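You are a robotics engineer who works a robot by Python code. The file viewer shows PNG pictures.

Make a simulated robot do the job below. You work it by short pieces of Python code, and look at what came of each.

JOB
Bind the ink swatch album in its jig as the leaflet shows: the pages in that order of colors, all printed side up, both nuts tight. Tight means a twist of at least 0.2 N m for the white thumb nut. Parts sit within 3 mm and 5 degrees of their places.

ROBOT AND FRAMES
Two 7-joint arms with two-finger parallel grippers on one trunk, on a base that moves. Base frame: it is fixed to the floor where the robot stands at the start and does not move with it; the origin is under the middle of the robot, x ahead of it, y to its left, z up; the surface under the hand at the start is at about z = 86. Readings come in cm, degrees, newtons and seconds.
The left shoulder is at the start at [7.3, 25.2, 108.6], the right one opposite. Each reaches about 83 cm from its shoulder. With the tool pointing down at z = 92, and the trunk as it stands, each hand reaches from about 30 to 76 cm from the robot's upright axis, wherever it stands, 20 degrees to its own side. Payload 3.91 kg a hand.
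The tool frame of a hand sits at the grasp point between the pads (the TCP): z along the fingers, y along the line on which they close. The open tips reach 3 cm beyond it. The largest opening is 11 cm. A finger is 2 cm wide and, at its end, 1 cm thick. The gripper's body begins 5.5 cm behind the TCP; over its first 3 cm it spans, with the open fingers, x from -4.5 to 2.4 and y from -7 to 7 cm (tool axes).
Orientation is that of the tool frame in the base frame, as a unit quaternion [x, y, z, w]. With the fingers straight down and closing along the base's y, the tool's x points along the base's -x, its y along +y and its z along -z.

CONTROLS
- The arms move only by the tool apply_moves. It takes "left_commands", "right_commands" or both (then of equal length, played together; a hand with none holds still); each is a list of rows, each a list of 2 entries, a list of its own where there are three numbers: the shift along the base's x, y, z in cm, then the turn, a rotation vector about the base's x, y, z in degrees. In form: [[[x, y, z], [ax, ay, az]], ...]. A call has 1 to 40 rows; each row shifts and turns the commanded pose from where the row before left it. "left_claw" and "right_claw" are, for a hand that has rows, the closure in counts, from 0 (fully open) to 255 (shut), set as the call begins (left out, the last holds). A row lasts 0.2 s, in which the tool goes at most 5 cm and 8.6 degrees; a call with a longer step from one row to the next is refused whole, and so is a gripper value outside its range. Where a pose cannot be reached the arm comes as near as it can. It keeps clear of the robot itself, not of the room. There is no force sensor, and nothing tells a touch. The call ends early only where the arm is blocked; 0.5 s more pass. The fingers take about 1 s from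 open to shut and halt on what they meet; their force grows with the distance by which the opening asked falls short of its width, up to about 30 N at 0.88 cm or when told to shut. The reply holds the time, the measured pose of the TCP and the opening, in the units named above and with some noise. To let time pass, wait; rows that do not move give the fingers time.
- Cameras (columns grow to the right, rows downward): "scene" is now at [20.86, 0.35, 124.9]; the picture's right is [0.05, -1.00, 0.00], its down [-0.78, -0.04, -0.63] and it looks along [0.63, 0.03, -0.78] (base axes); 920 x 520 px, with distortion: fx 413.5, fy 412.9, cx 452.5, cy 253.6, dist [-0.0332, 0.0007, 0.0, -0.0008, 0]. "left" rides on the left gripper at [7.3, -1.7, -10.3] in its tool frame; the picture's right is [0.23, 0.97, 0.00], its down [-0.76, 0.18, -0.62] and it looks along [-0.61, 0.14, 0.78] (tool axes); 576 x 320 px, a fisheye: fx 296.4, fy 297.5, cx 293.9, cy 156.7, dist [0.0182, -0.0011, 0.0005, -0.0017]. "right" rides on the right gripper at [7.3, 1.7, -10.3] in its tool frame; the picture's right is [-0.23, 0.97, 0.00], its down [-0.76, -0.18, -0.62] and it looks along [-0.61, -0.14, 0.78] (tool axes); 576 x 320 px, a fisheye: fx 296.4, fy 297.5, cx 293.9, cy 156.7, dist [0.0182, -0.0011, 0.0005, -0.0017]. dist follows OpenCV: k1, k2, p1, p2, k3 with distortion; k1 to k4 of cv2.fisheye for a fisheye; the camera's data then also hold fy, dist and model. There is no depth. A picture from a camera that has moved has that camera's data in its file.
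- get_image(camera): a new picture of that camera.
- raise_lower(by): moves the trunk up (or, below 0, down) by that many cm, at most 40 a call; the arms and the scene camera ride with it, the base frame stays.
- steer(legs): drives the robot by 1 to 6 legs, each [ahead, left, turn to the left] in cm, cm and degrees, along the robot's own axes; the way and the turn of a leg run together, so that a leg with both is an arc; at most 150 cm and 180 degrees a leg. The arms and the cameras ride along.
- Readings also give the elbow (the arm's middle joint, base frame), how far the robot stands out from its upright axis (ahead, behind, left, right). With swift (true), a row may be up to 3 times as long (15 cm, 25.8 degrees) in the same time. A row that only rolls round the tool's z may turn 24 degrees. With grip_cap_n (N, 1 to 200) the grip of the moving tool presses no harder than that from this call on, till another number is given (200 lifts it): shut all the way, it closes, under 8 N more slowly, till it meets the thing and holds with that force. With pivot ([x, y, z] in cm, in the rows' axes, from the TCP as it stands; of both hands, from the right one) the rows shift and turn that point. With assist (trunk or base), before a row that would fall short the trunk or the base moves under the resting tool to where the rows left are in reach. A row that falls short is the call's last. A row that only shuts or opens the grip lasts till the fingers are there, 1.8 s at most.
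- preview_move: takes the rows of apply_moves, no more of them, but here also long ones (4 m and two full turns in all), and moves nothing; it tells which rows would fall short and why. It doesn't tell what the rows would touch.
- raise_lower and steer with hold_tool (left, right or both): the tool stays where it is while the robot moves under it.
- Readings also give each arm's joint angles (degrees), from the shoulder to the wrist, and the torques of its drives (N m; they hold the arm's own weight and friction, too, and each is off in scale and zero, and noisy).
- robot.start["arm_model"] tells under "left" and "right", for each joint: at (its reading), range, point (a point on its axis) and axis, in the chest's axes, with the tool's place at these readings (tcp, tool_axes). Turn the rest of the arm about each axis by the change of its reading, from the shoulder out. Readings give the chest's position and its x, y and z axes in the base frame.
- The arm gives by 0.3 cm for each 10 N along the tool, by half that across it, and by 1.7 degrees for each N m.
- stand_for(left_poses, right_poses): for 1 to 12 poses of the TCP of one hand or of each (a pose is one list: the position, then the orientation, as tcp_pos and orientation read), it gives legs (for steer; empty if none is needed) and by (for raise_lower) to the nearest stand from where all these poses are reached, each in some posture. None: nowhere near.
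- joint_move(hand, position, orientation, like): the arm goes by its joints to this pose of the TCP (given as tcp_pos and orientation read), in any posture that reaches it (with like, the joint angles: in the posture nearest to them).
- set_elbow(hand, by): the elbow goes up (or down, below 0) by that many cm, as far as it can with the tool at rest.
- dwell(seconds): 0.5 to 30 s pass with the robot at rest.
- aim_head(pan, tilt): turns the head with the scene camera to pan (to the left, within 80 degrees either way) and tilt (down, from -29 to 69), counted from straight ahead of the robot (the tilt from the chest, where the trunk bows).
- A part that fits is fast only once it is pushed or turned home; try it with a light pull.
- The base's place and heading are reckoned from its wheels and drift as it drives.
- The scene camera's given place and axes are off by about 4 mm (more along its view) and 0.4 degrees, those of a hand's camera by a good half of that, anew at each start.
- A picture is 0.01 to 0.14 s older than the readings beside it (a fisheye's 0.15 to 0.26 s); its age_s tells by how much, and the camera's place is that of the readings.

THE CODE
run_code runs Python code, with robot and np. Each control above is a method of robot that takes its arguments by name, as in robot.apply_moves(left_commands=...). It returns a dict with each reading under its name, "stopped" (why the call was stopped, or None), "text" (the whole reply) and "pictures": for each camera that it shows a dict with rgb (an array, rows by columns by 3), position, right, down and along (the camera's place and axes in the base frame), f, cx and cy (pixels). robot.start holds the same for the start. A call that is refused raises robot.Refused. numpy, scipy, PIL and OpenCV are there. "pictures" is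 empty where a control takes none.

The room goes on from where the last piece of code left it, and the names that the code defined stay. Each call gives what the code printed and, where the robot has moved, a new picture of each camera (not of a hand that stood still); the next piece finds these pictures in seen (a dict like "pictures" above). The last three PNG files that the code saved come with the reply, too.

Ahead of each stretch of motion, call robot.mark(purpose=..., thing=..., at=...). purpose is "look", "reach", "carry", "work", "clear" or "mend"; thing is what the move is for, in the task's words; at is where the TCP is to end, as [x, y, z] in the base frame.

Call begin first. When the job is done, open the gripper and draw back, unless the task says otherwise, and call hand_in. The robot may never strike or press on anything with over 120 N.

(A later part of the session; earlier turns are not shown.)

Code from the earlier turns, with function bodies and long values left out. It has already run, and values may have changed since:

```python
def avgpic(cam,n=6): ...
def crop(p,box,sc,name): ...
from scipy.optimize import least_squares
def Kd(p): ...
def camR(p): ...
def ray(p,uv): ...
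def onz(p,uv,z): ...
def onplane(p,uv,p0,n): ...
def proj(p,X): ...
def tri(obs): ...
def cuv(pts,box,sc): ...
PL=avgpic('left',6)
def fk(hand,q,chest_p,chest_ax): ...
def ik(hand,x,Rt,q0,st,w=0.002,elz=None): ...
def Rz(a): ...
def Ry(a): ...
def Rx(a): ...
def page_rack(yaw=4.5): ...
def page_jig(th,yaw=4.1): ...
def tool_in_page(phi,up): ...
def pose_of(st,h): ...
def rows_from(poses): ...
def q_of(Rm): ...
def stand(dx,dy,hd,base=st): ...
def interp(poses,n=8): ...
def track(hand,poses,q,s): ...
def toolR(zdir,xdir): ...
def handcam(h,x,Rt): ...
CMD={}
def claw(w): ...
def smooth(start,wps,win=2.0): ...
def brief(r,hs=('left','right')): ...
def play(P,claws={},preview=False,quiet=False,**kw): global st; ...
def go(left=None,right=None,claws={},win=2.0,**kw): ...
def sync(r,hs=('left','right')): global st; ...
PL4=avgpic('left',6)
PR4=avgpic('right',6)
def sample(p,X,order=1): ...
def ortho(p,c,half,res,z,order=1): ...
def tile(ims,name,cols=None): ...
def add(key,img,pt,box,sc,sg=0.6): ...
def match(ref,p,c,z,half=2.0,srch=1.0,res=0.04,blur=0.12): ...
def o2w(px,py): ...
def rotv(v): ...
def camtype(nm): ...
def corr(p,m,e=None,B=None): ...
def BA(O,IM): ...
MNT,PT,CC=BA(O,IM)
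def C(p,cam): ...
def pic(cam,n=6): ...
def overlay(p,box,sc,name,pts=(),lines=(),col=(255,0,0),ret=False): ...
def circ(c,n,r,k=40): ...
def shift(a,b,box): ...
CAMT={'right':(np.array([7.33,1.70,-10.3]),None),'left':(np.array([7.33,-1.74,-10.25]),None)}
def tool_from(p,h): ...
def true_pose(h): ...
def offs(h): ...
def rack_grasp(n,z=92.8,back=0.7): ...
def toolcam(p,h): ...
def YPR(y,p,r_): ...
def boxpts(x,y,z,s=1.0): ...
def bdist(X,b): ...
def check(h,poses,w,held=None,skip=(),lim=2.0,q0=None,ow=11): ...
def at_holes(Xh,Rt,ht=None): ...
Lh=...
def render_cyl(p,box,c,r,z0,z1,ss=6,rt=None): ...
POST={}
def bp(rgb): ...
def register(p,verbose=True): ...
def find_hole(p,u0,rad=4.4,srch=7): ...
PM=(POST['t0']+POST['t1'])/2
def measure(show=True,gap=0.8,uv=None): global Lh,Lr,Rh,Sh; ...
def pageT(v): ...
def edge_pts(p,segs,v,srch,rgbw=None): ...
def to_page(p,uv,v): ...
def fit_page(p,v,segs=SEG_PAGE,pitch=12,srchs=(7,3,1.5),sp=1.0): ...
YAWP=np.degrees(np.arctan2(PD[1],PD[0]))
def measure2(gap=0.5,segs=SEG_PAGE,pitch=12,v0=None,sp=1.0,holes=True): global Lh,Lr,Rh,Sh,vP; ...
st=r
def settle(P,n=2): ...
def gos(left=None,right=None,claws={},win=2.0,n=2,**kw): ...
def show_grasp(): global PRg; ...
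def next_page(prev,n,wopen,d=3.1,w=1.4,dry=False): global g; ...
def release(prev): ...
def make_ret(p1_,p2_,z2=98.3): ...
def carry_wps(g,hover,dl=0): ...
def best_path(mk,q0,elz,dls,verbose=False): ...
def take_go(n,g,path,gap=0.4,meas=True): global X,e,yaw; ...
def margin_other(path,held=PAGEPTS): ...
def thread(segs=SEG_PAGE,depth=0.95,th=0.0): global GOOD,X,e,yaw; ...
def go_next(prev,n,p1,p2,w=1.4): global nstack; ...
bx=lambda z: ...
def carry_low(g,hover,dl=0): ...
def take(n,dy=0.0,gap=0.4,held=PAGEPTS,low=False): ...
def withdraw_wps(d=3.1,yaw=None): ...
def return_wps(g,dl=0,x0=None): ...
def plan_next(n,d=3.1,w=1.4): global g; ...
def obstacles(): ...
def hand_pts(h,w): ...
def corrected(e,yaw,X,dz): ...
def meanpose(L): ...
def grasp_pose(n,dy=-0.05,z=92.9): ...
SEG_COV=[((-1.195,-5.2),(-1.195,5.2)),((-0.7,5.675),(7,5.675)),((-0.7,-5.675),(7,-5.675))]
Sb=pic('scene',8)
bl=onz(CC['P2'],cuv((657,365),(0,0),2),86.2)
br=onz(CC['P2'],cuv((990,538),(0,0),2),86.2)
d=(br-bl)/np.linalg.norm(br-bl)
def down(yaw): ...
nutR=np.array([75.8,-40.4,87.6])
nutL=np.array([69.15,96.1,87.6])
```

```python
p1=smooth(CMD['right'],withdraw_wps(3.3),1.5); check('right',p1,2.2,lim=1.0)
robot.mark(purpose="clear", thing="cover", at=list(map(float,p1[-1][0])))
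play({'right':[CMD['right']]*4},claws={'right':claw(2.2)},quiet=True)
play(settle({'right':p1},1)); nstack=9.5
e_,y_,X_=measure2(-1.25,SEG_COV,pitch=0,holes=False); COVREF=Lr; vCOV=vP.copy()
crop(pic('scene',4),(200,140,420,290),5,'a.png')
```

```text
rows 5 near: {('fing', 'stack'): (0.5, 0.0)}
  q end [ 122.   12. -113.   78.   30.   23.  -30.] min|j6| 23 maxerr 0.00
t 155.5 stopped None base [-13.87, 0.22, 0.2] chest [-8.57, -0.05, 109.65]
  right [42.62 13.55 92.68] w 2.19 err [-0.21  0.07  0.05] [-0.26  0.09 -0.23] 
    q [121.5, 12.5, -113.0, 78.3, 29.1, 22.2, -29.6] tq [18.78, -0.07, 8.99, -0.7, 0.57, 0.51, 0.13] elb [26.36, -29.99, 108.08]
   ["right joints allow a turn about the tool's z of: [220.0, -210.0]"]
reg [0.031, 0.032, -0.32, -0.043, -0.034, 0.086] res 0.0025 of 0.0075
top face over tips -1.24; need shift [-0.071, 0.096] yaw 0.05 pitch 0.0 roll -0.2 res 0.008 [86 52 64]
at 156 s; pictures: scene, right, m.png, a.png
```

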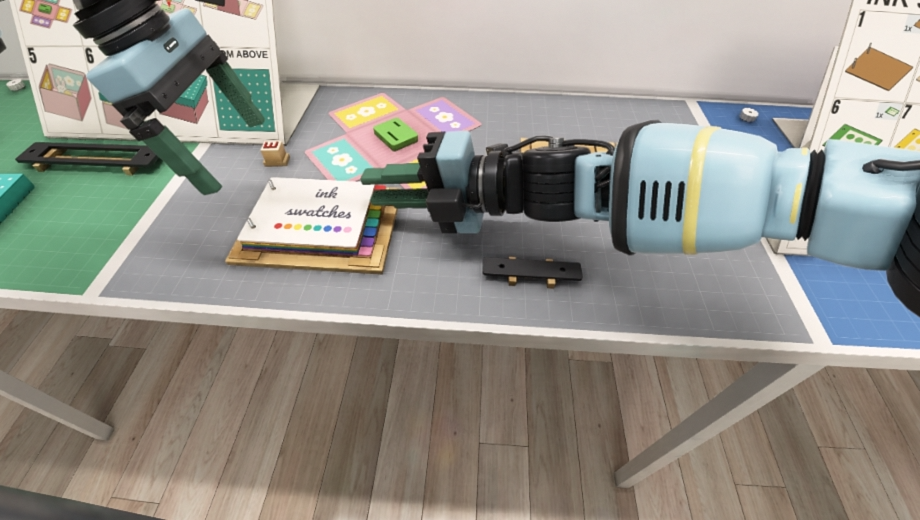

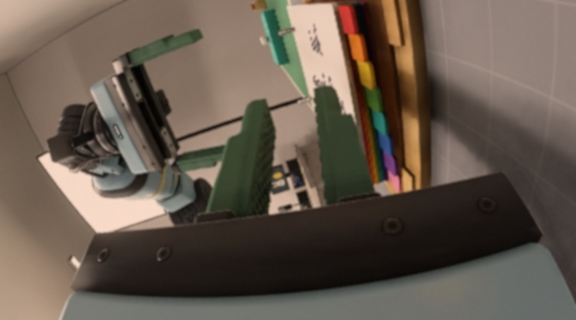

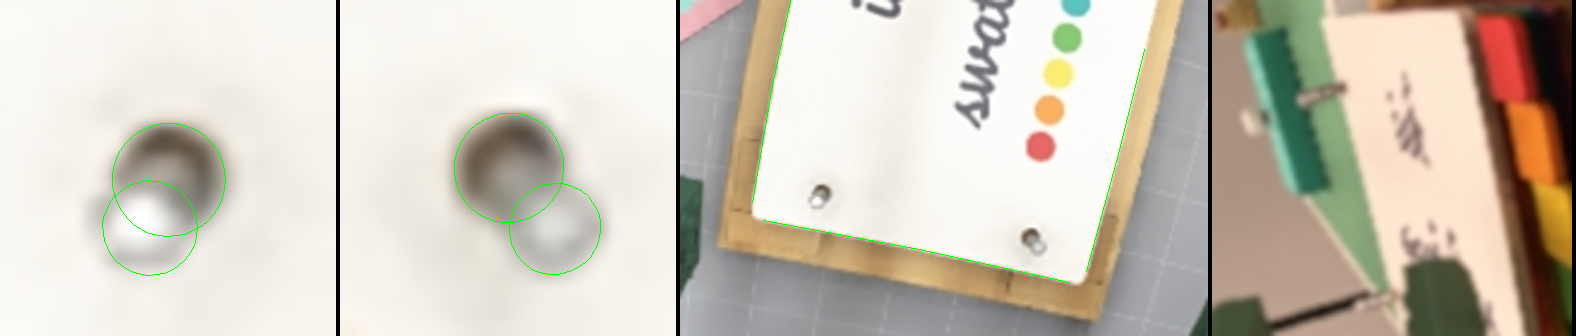

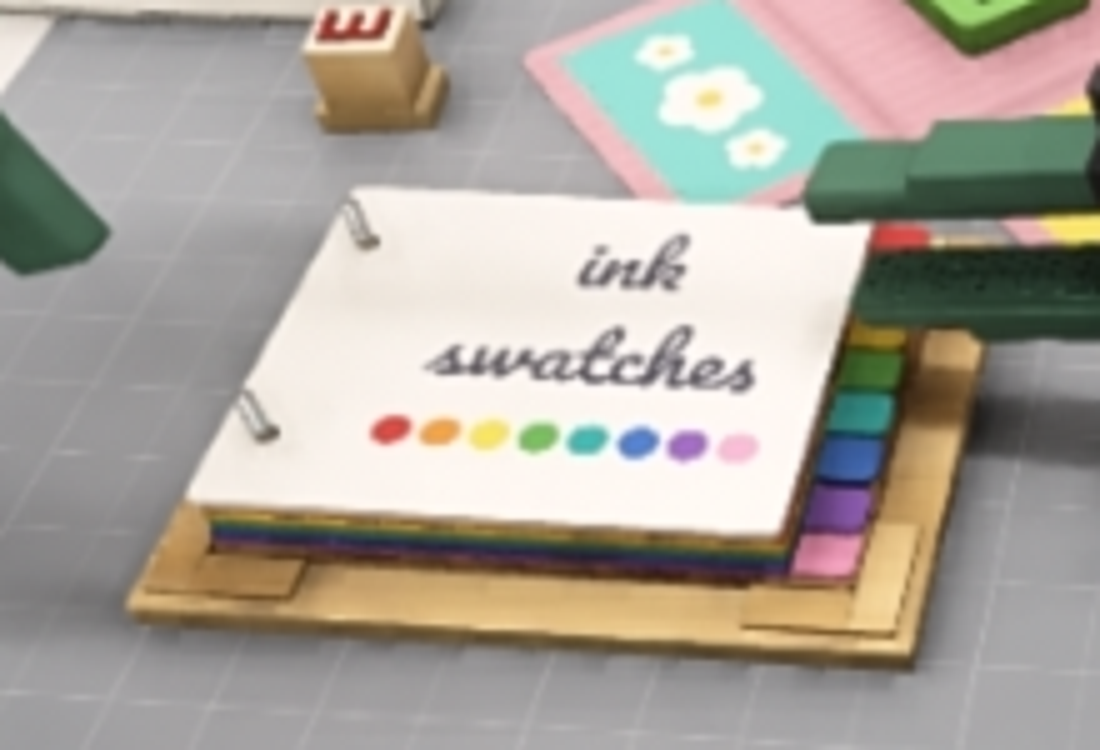

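```python
def arm_cloud(h,x,Rt,el,w):
    P=np.concatenate(list(hand_pts(h,w).values()))@Rt.T+x; wr=x-19*Rt[:,2]; d=(el-wr)/np.linalg.norm(el-wr)
    return np.r_[P,wr[None],wr+np.outer(np.arange(12,31,3),d)],np.r_[np.zeros(len(P)),4.9,np.full(7,6.5)]
def check2(pl,pr,wl=11,wr=3):
    n=max(len(pl),len(pr)); pl=pl+[pl[-1]]*(n-len(pl)); pr=pr+[pr[-1]]*(n-len(pr))
    tl=track('left',pl,np.array(st['left_joint angles']),st); tr=track('right',pr,np.array(st['right_joint angles']),st); out=[]
    for a,b,c,d in zip(pl,pr,tl,tr):
        A,ra=arm_cloud('left',*a,c[2],wl); B,rb=arm_cloud('right',*b,d[2],wr)
        A,ra,B,rb=A[::-3],ra[::-3],B[::-3],rb[::-3]
        out.append((np.linalg.norm(A[:,None]-B[None],axis=-1)-ra[:,None]-rb[None]).min())
    print('arm gap',np.round(out,0)); return tl,tr
BAR=np.array([36.95,-3.91,87.43]); 
Rpark=YPR(55,55,90); xpark=np.array([29,-28,104.])
x,Rt=CMD['right']
pr=smooth(CMD['right'],[(x+[-1.5,-4,3],Rz(-3)@Rt,3),(xpark,Rpark,4.4,7)])
Rb=down(93.5); xb=BAR+[0,0,2.6]
pl=[CMD['left']]*4+smooth(CMD['left'],[(xb+[0,2,8],Rb,4.2),(xb+[0,0,3.5],Rb,2)])
check('right',pr,2.2,lim=2,skip=('otherhand',)); check('left',pl,4,lim=2,skip=('otherhand',))
tl,tr=check2(pl,pr); print(tl[-1][2],tr[-1][2])
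play({'left':pl,'right':pr},preview=True)
```

```text
rows 14 near: {('body', 'table'): (1.8, 0.0), ('body', 'bar'): (1.55, 0.0), ('fing', 'stack'): (0.8, 0.0)}
  q end [ 170.   79. -122.  128.  -68.   63.   82.] min|j6| 9 maxerr 11.12
rows 17 near: {}
  q end [ 136.    4. -104.   81.  -73.   80.  -13.] min|j6| 80 maxerr 0.00
arm gap [14. 14. 15. 17. 20. 22. 23. 23. 22. 21. 20. 19. 19. 17. 16. 15. 14. 14.]
[ 25.51  24.45 116.75] [  0.25 -57.4  114.36]
preview 17 rows: every row is in reach
at 156 s; pictures: scene
```

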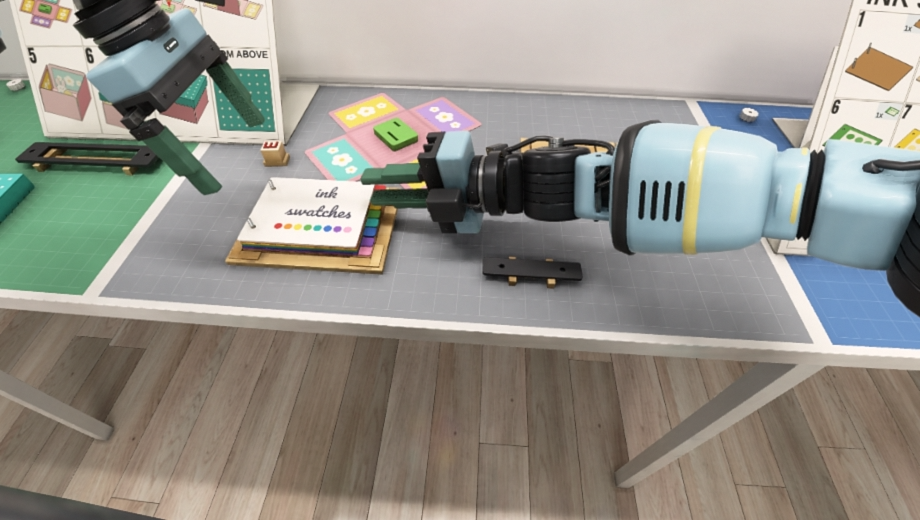

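```python
for yw,pt,xp in [(80,55,[31,-24,103.]),(90,60,[30,-24,101.]),(90,70,[29,-25,99.]),(70,70,[29,-25,99.]),(90,50,[30,-23,101.])]:
    pr=smooth(CMD['right'],[(x+[-1.0,-4,3],Rx(-10)@Rt,3),(np.array(xp),YPR(yw,pt,90),4.4,7)])
    print(yw,pt,xp); t_=check('right',pr,2.2,lim=2,skip=('otherhand',)); print(t_[-1][2]); check2(pl,pr,4)
```

```text
80 55 [31, -24, 103.0]
rows 12 near: {('body', 'table'): (1.8, 0.0), ('body', 'bar'): (1.55, 0.0), ('fing', 'stack'): (0.8, 0.0)}
  q end [ 170.   65. -132.  117.  -48.   58.   47.] min|j6| 21 maxerr 6.82
[  5.42 -54.3  119.72]
arm gap [13. 13. 15. 17. 21. 24. 25. 25. 24. 23. 23. 21. 18. 14. 12. 11. 10. 10.]
90 60 [30, -24, 101.0]
rows 12 near: {('body', 'table'): (1.8, 0.0), ('body', 'bar'): (1.55, 0.0), ('fing', 'stack'): (0.8, 0.0)}
  q end [ 170.   61. -135.  117.  -46.   61.   37.] min|j6| 21 maxerr 4.94
[  6.74 -53.16 121.05]
arm gap [13. 13. 15. 17. 21. 24. 26. 25. 24. 23. 23. 21. 17. 13. 11. 10. 10. 10.]
90 70 [29, -25, 99.0]
rows 13 near: {('body', 'table'): (1.8, 0.0), ('body', 'bar'): (1.55, 0.0), ('fing', 'stack'): (0.8, 0.0)}
  q end [ 170.   59. -135.  120.  -55.   64.   45.] min|j6| 21 maxerr 5.11
[  7.24 -52.64 121.63]
arm gap [13. 13. 15. 17. 20. 23. 24. 24. 22. 21. 20. 19. 17. 14. 12. 11. 10. 10.]
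70 70 [29, -25, 99.0]
rows 13 near: {('body', 'table'): (1.8, 0.0), ('body', 'bar'): (1.55, 0.0), ('fing', 'stack'): (0.8, 0.0)}
  q end [ 170.   62. -133.  125.  -64.   62.   71.] min|j6| 19 maxerr 7.65
[  6.16 -53.66 120.53]
arm gap [13. 13. 15. 17. 20. 23. 24. 24. 23. 22. 21. 20. 18. 14. 12. 11. 11. 10.]
90 50 [30, -23, 101.0]
rows 12 near: {('body', 'table'): (1.8, 0.0), ('body', 'bar'): (1.55, 0.0), ('fing', 'stack'): (0.8, 0.0)}
  q end [ 170.   63. -139.  117.  -37.   55.   29.] min|j6| 21 maxerr 3.89
[  6.12 -53.83 120.13]
arm gap [13. 13. 15. 17. 21. 24. 25. 25. 24. 23. 23. 21. 18. 14. 11. 11. 10. 10.]
at 156 s; pictures: none, as the robot has not moved
```

```python
pr=smooth(CMD['right'],[(x+[-1.0,-4,3],Rx(-10)@Rt,3),(np.array([30,-23,100.5]),YPR(88,42,90),4.4,7)])
t_=check('right',pr,2.2,lim=2,skip=('otherhand',)); check2(pl,pr,4)
n=max(len(pl),len(pr)); P=settle({'left':pl+[pl[-1]]*(n-len(pl)),'right':pr+[pr[-1]]*(n-len(pr))},2)
pv=robot.preview_move(left_commands=rows_from(P['left']),right_commands=rows_from(P['right'])); print(pv['text'])
if 'every row' in pv['text']:
    robot.mark(purpose="reach", thing="black binding bar", at=list(map(float,xb)))
    play(P,claws={'left':claw(4.0)})
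    Lb=pic('left',8); crop(Lb,(144,0,444,200),5,'a.png')
```

```text
rows 12 near: {('body', 'table'): (1.8, 0.0), ('body', 'bar'): (1.55, 0.0), ('fing', 'stack'): (0.8, 0.0)}
  q end [ 170.   66. -142.  117.  -31.   50.   22.] min|j6| 21 maxerr 4.02
arm gap [13. 13. 15. 17. 21. 24. 25. 25. 24. 23. 23. 21. 18. 15. 13. 11. 10. 10.]
every row is in reach
t 159.4 stopped None base [-13.87, 0.22, 0.2] chest [-8.53, 0.06, 109.78]
  left [36.84 -3.88 93.57] w 4.03 err [-0.11  0.03  0.04] [ 0.09 -0.24  0.06] 
    q [135.0, 3.7, -102.8, 80.6, -73.8, 81.1, -12.6] tq [20.56, 2.3, 7.96, -1.67, 0.08, -0.11, 0.07] elb [25.78, 24.4, 116.52]
  right [ 29.82 -23.01 100.61] w 2.19 err [-0.18 -0.01  0.11] [0.16 0.11 0.05] 
    q [167.5, 67.9, -137.4, 117.6, -33.7, 51.7, 25.0] tq [9.96, -7.14, 8.0, -1.08, 0.75, -0.25, 0.1] elb [4.79, -55.18, 117.6]
   ["left joints allow a turn about the tool's z of: [160.0, -200.0]", "right joints allow a turn about the tool's z of: [140.0, -210.0]"]
at 159 s; pictures: scene, right, left, a.png
```

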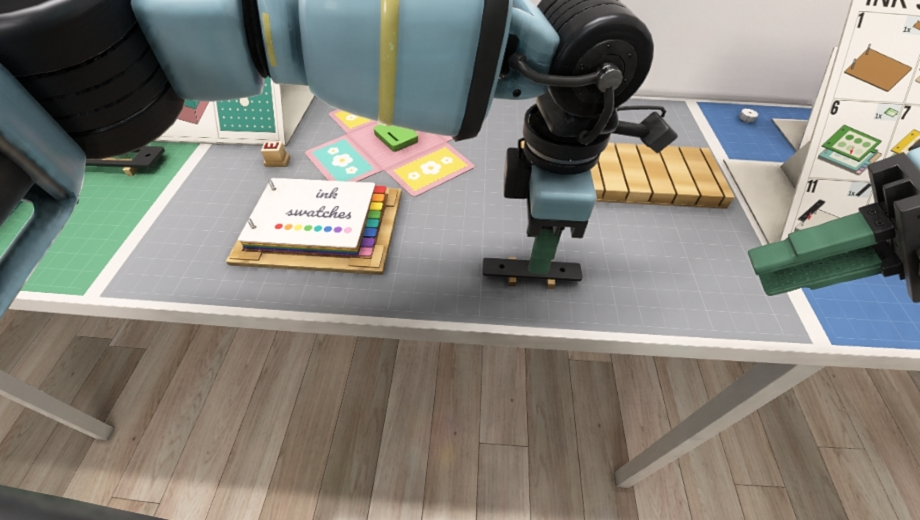

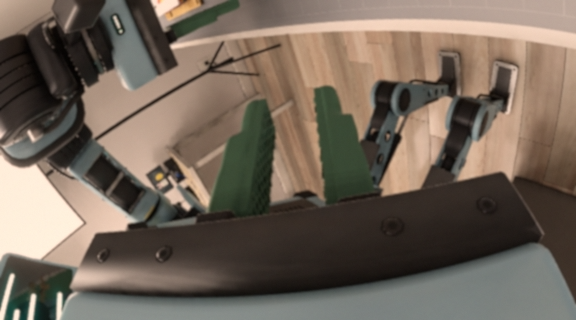

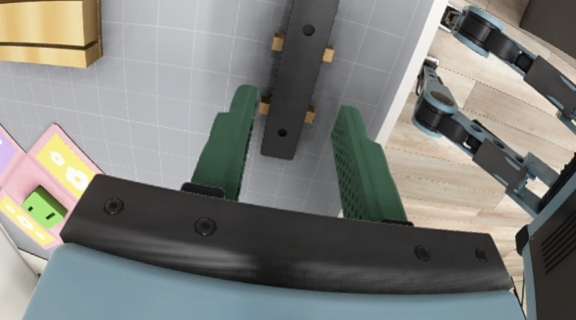

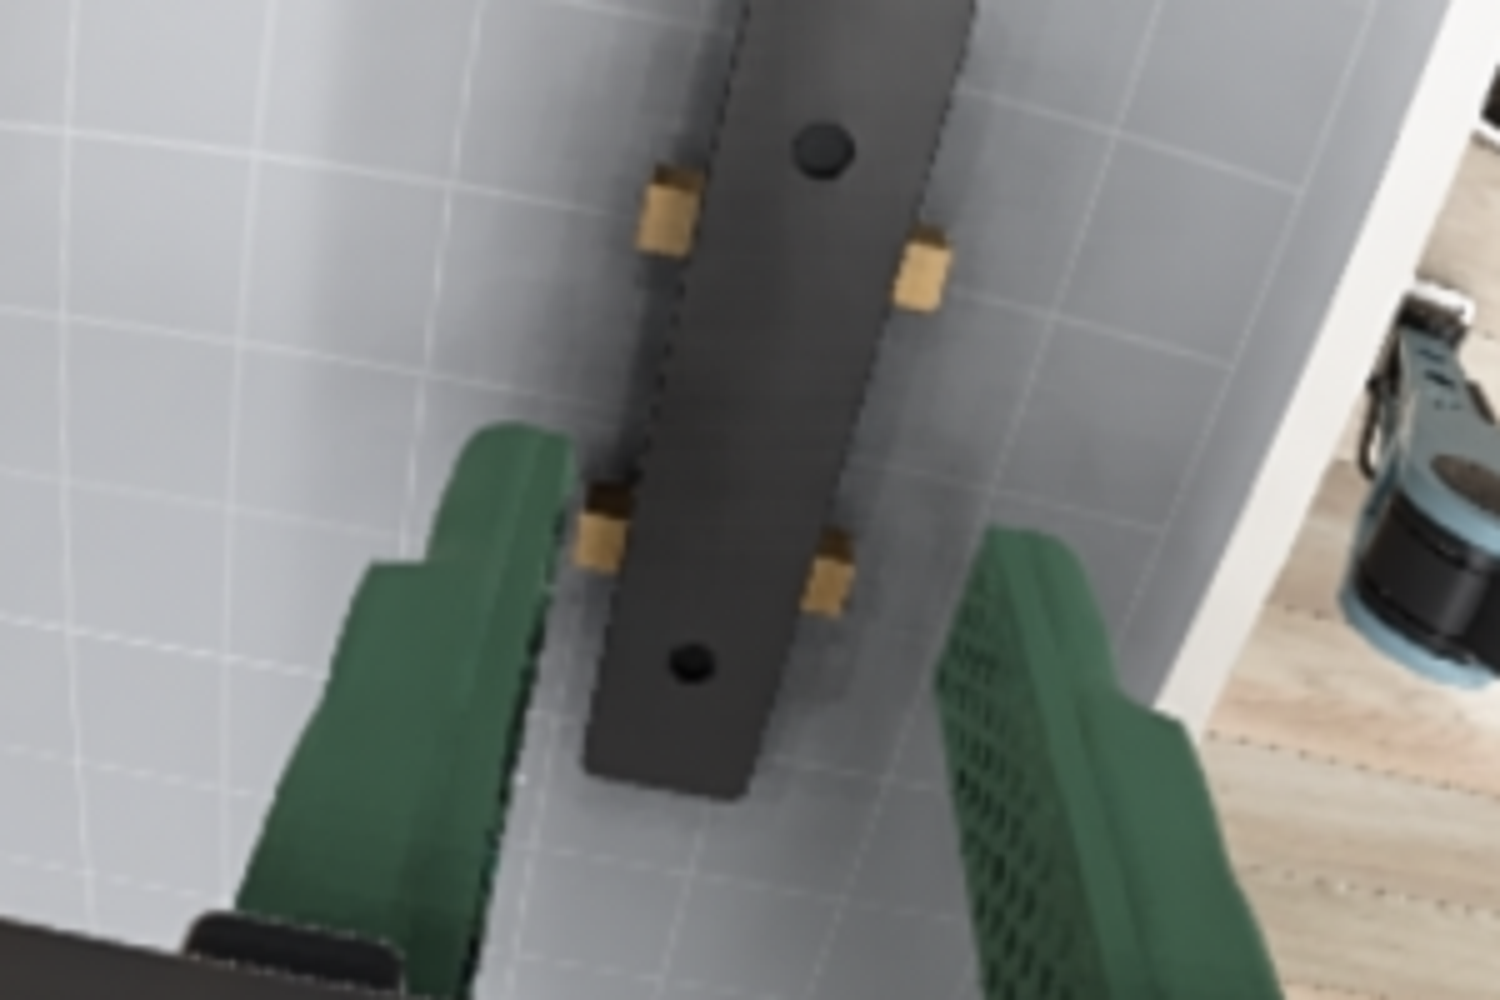

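```python
Rb_pic=pic('right',6); Lb_world=Lb; st_bar=st
def bar_in_tool(p,uv0,rads=(5.8,4.2)):
    tc=toolcam(p,'left'); uv=np.array(uv0,float); n=np.array([0,0,1.])
    z=least_squares(lambda z:np.linalg.norm(np.diff(onplane(tc,uv,[0,0,z[0]],n),axis=0))-7.0,[5]).x[0]
    Xh=onplane(tc,uv,[0,0,z],n); d=Xh[0]-Xh[1]
    return Xh,np.degrees(np.arctan2(d[1],d[0]))
uv=cuv([(824,151),(691,663)],(144,0),5)
print(bar_in_tool(Lb,uv)); tc=toolcam(Lb,'left')
print('tips',onplane(tc,cuv([(573,437),(990,527),(935,680)],(144,0),5),[0,0,3.0],np.array([0,0,1.])))
print('tips by x',onplane(tc,cuv([(573,437),(990,527)],(144,0),5),[0.95,0,0],np.array([1,0,0.])),onplane(tc,cuv([(935,680)],(144,0),5),[-0.95,0,0],np.array([1,0,0.])))
print('tips by y',onplane(tc,cuv([(990,527),(935,680)],(144,0),5),[0,2.13,0],np.array([0,1,0.])))
print('world',onz(Lb,uv,87.43), tri([(Lb,uv[0]),(CC['P3'],proj(CC['P3'],PT['bh1']))]), offs('left'))
crop(Rb_pic,(340,30,540,200),6,'a.png'); crop(Lb,(400,0,576,320),4,'b.png')
```

```text
(array([[ 3.59, -0.05,  5.97],
       [-3.41, -0.07,  5.97]]), np.float64(0.2028217176799259))
tips [[ 0.95 -2.06  3.  ]
 [ 0.92  2.27  3.  ]
 [-1.04  2.27  3.  ]]
tips by x [[ 0.95 -2.06  3.  ]
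 [ 0.95  2.25  2.94]] [-0.95  2.23  2.86]
tips by y [[ 1.15  2.13  2.54]
 [-0.74  2.13  2.53]]
world [[37.22 -7.52 87.43]
 [36.82 -0.45 87.43]] (array([37.22, -7.46, 87.27]), [array([-0.4,  0.3]), array([0.2, 0.2])]) (array([ 0.02, -0.07,  0.05]), array([ 0.02, -0.09, -0.06]))
at 159 s; pictures: a.png, b.png
```

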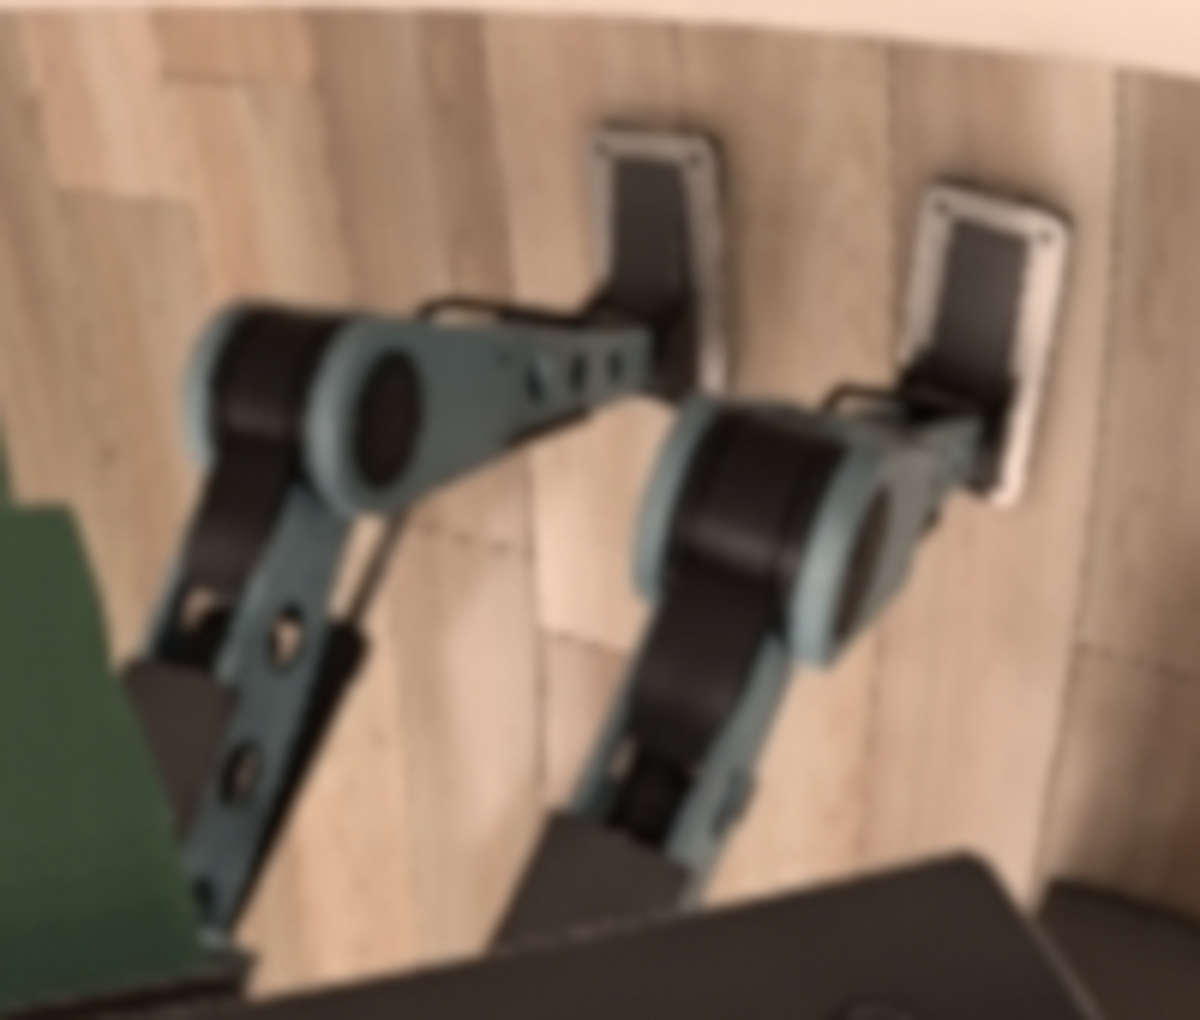

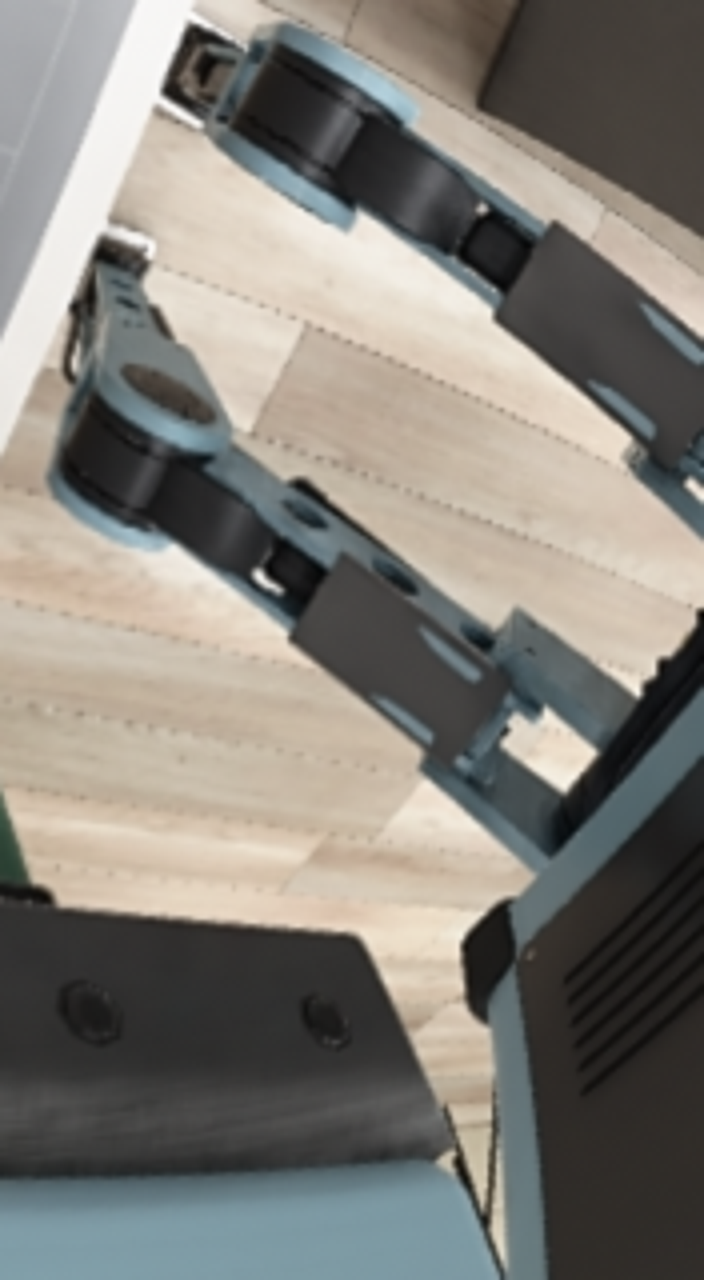

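```python
CAMT['left']=(np.array([7.33,-1.84,-10.25]),CAMT['left'][1])
x,Rt=CMD['left']; xg=x+Rt@[0.09,-0.16,3.5]
gos(left=[(xg,Rt,1.5)],n=1,quiet=True)
play({'left':[CMD['left']]*5},claws={'left':255})
Lb=pic('left',8); crop(Lb,(174,0,404,220),5,'a.png'); crop(pic('scene',4),(460,200,620,300),7,'b.png')
```

```text
t 162.0 stopped None base [-13.87, 0.22, 0.2] chest [-8.53, 0.06, 109.78]
  left [36.89 -4.08 89.95] w 2.31 err [-0.23 -0.09 -0.08] [ 0.09 -0.24  0.06] 
    q [131.7, 3.1, -104.8, 80.6, -76.6, 78.2, -12.0] tq [20.53, 1.73, 8.03, -1.44, 0.08, -0.11, 0.07] elb [25.83, 24.22, 114.15]
   ["left joints allow a turn about the tool's z of: [160.0, -200.0]"]
at 162 s; pictures: scene, left, a.png, b.png
```

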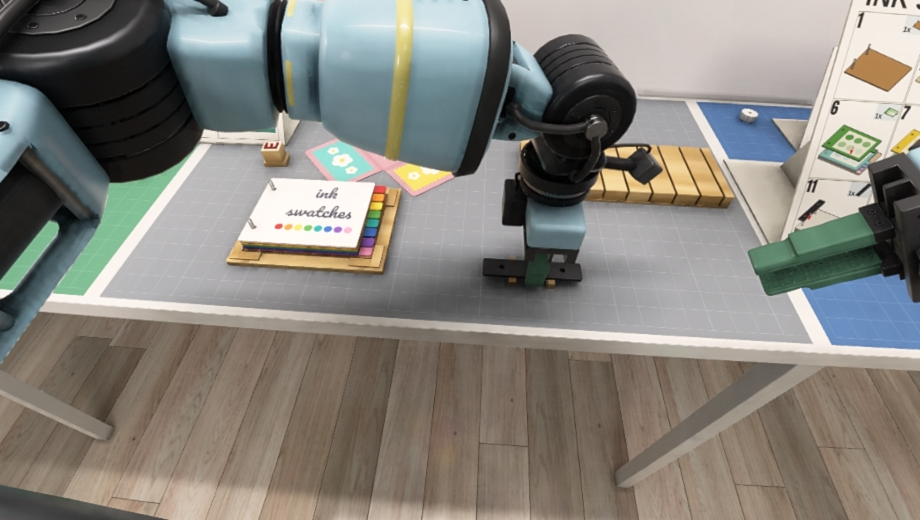

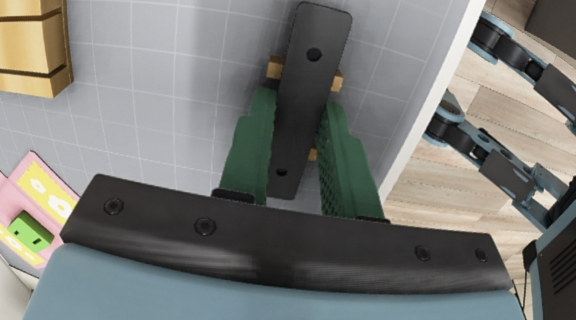

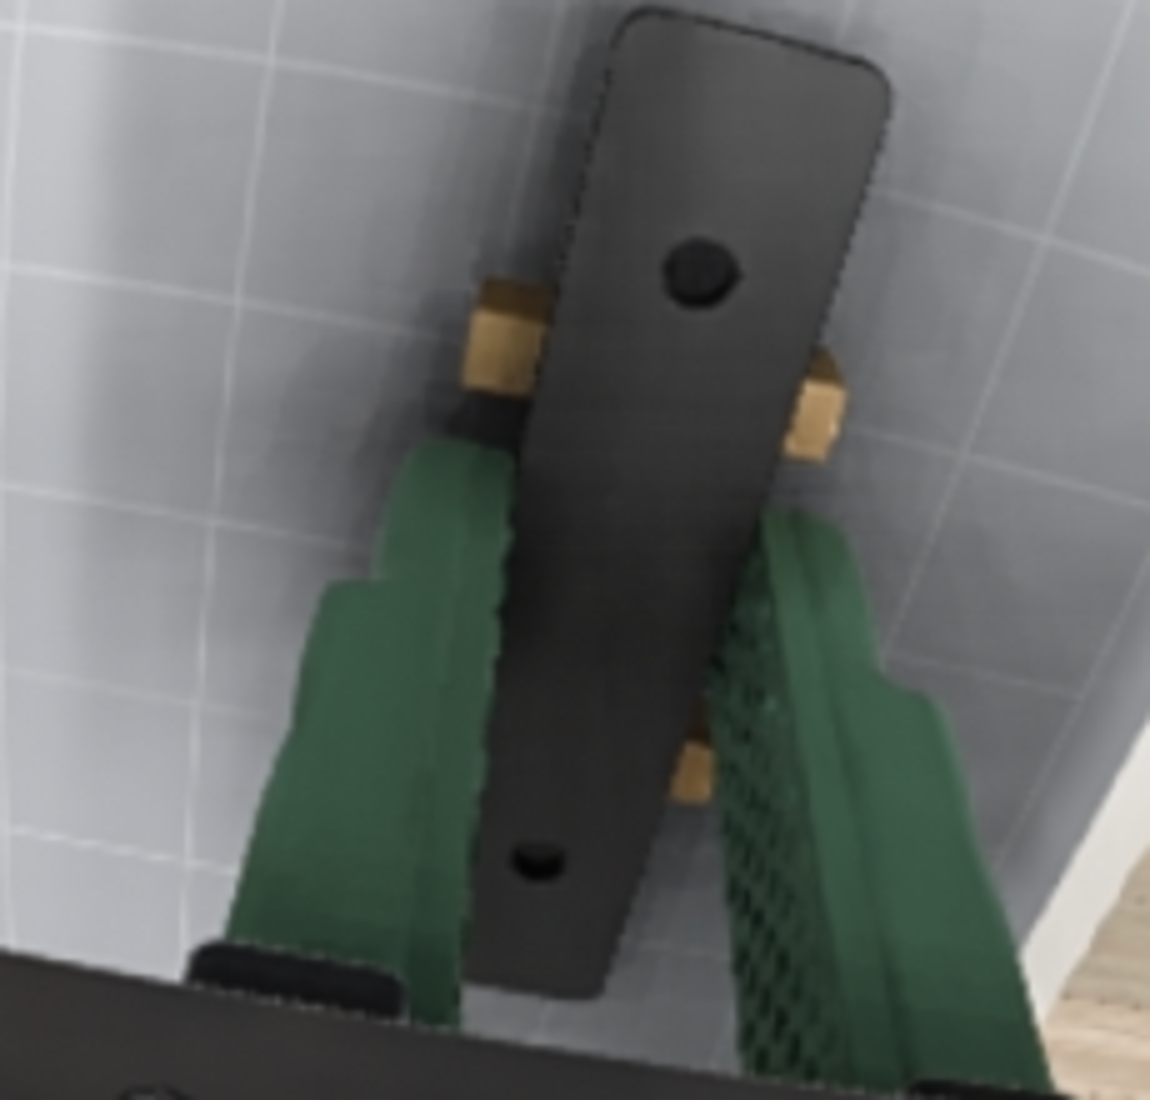

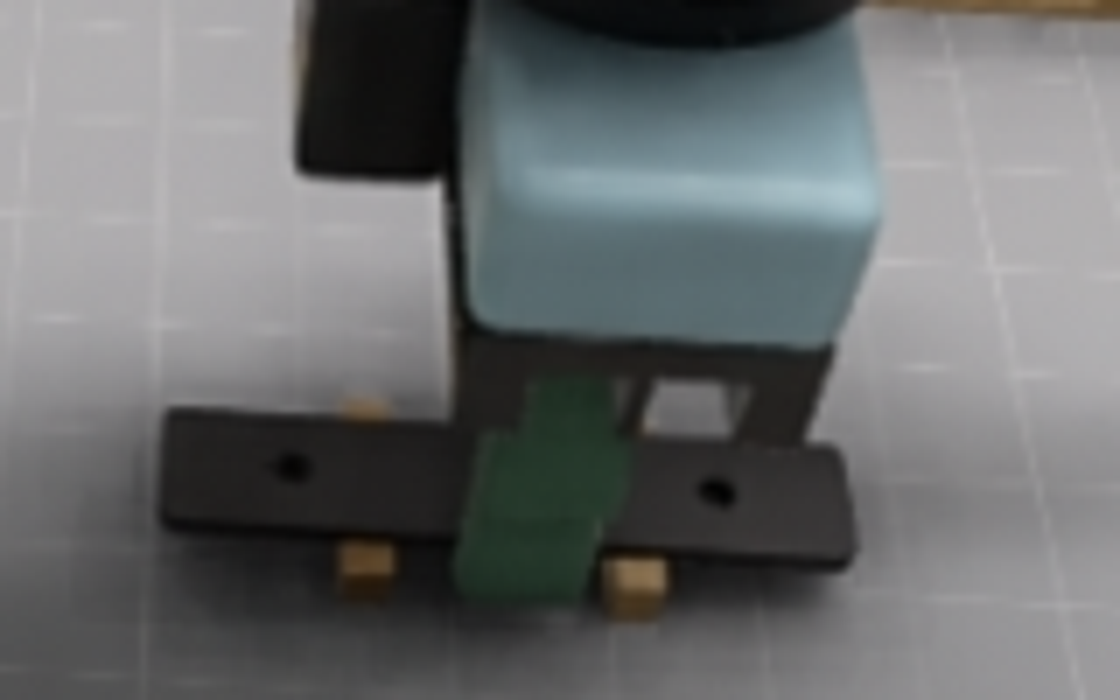

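```python
uvB=cuv([(701,272),(538,861)],(174,0),5); XhT,yb=bar_in_tool(Lb,uvB); print(XhT,yb)
def cam_at(h,x,Rt,p):
    q=dict(p); q['position']=x+Rt@CAMT[h][0]; q['right'],q['down'],q['along']=(Rt@CAMT[h][1]).T; return corr(q,MNT[h])
Rp=down(YAWP); bc=XhT.mean(0); ims=[]
for off in ([0,-3,1.6],[0,-2.2,3],[1.5,-4,2],[0,0,1.0]):
    xh=PM+off-Rp@bc; c=cam_at('left',xh,Rp,Lb)
    o,M=pageT(vCOV); cv_=np.array([o+M[:,:2]@v for v in [(-1.2,-5.7),(-1.2,5.7),(13.2,5.7),(13.2,-5.7),(-1.2,-5.7)]]); cv_=np.concatenate([np.linspace(a,b,12) for a,b in zip(cv_[:-1],cv_[1:])])
    ims.append(overlay(c,(100,0,480,240),2,None,[POST['t0'],POST['t1']],[cv_],ret=True))
tile(ims,'a.png',2)
```

```text
[[ 3.47 -0.04  2.2 ]
 [-3.53 -0.05  2.2 ]] 0.12415460909247256
at 162 s; pictures: a.png
```

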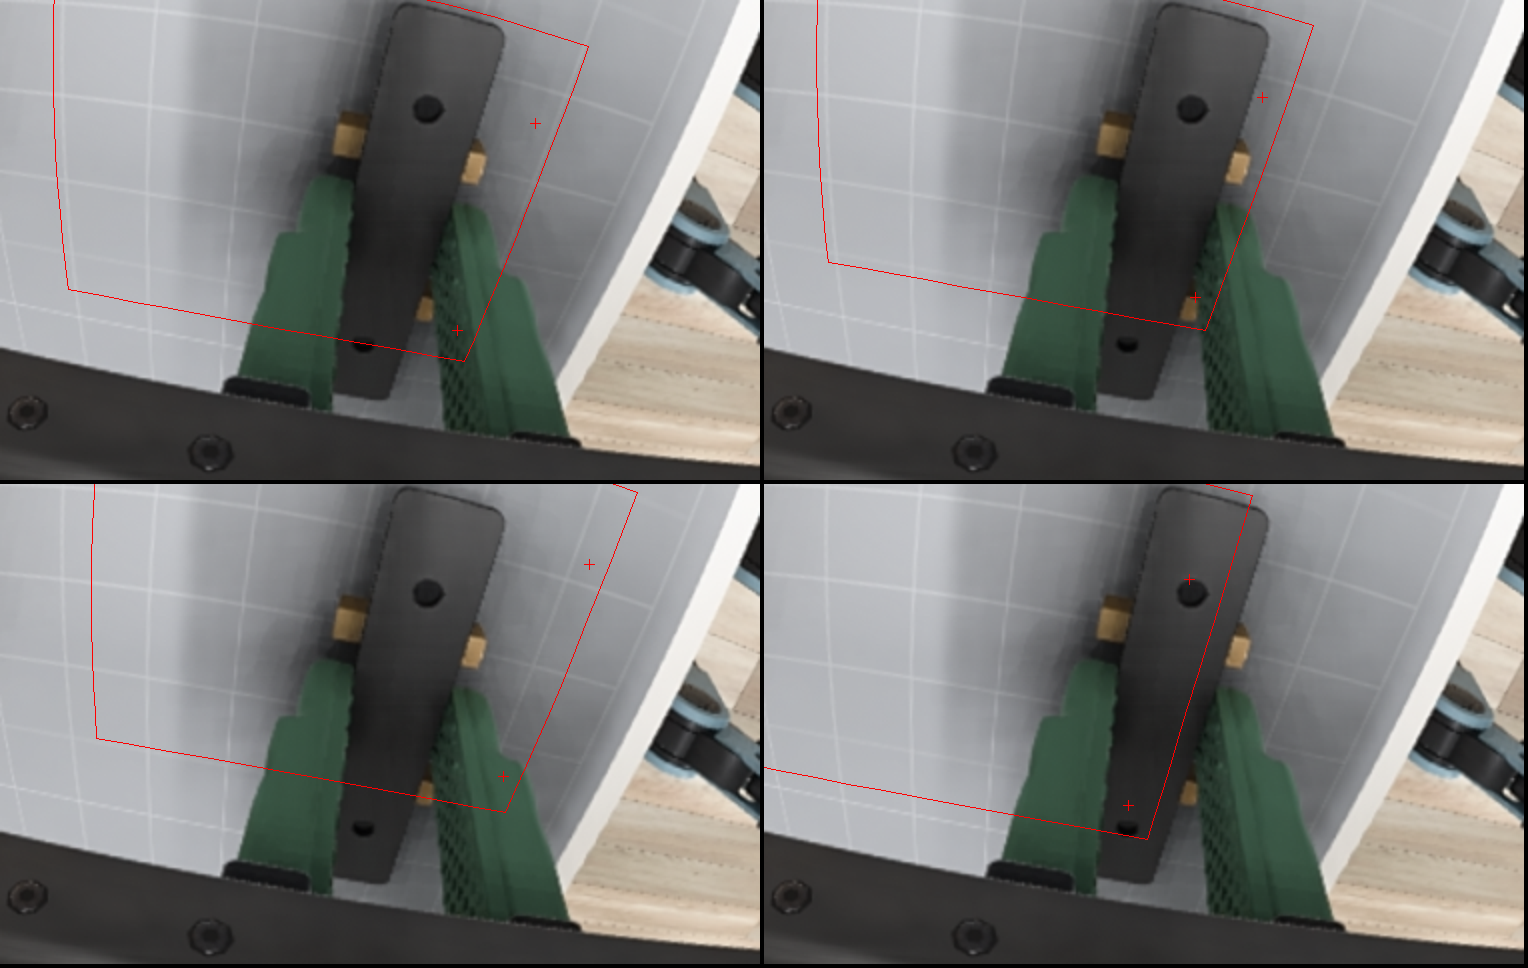

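```python
bar_home=False
xh=PM+[0,0,1.1]-Rp@bc; x,Rt=CMD['left']
pl=smooth(CMD['left'],[(x+[0,0,3],Rt,1.8),(x+[0.5,4,6.5],Rz(-8)@Rt,3.5),(xh+[-0.3,-3,2.8],Rz(5)@Rp,4,8),(xh,Rp,1.3,3)])
BARPTS=boxpts((-5.7,5.7),(-1.2,1.2),(2.2,2.6),0.8)
check('left',pl,2.3,BARPTS,lim=2,ow=2.2)
pv=robot.preview_move(left_commands=rows_from(pl)); print(pv['text'])
if 'every row' in pv['text']:
    robot.mark(purpose="carry", thing="black binding bar", at=list(map(float,xh-[0,0,1.4])))
    play(settle({'left':pl},2))
    Lb=pic('left',8); Sb2=pic('scene',6); crop(Lb,(100,0,420,220),5,'a.png'); crop(Sb2,(190,130,410,290),6,'b.png')
```

```text
rows 19 near: {('fing', 'table'): (0.93, 0.0), ('held', 'table'): (1.33, 0.0), ('held', 't0'): (0.8, 19.0), ('held', 't1'): (0.67, 19.0), ('fing', 'stack'): (1.45, 19.0), ('held', 'stack'): (1.85, 19.0)}
  q end [ 132.   50. -100.   94.  -83.   88. -134.] min|j6| 78 maxerr 0.00
every row is in reach
t 166.3 stopped None base [-13.87, 0.22, 0.2] chest [-8.5, 0.07, 109.61]
  left [40.87 30.24 93.44] w 2.31 err [-0.03 -0.01 -0.11] [-0.23 -0.12  0.24] 
    q [132.5, 50.2, -100.2, 93.8, -82.5, 88.3, -133.6] tq [18.83, -1.85, 8.55, -0.59, 0.18, 0.0, 0.12] elb [16.55, 49.07, 113.05]
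   ["left joints allow a turn about the tool's z of: [30.0, -310.0]"]
at 166 s; pictures: scene, left, a.png, b.png
```

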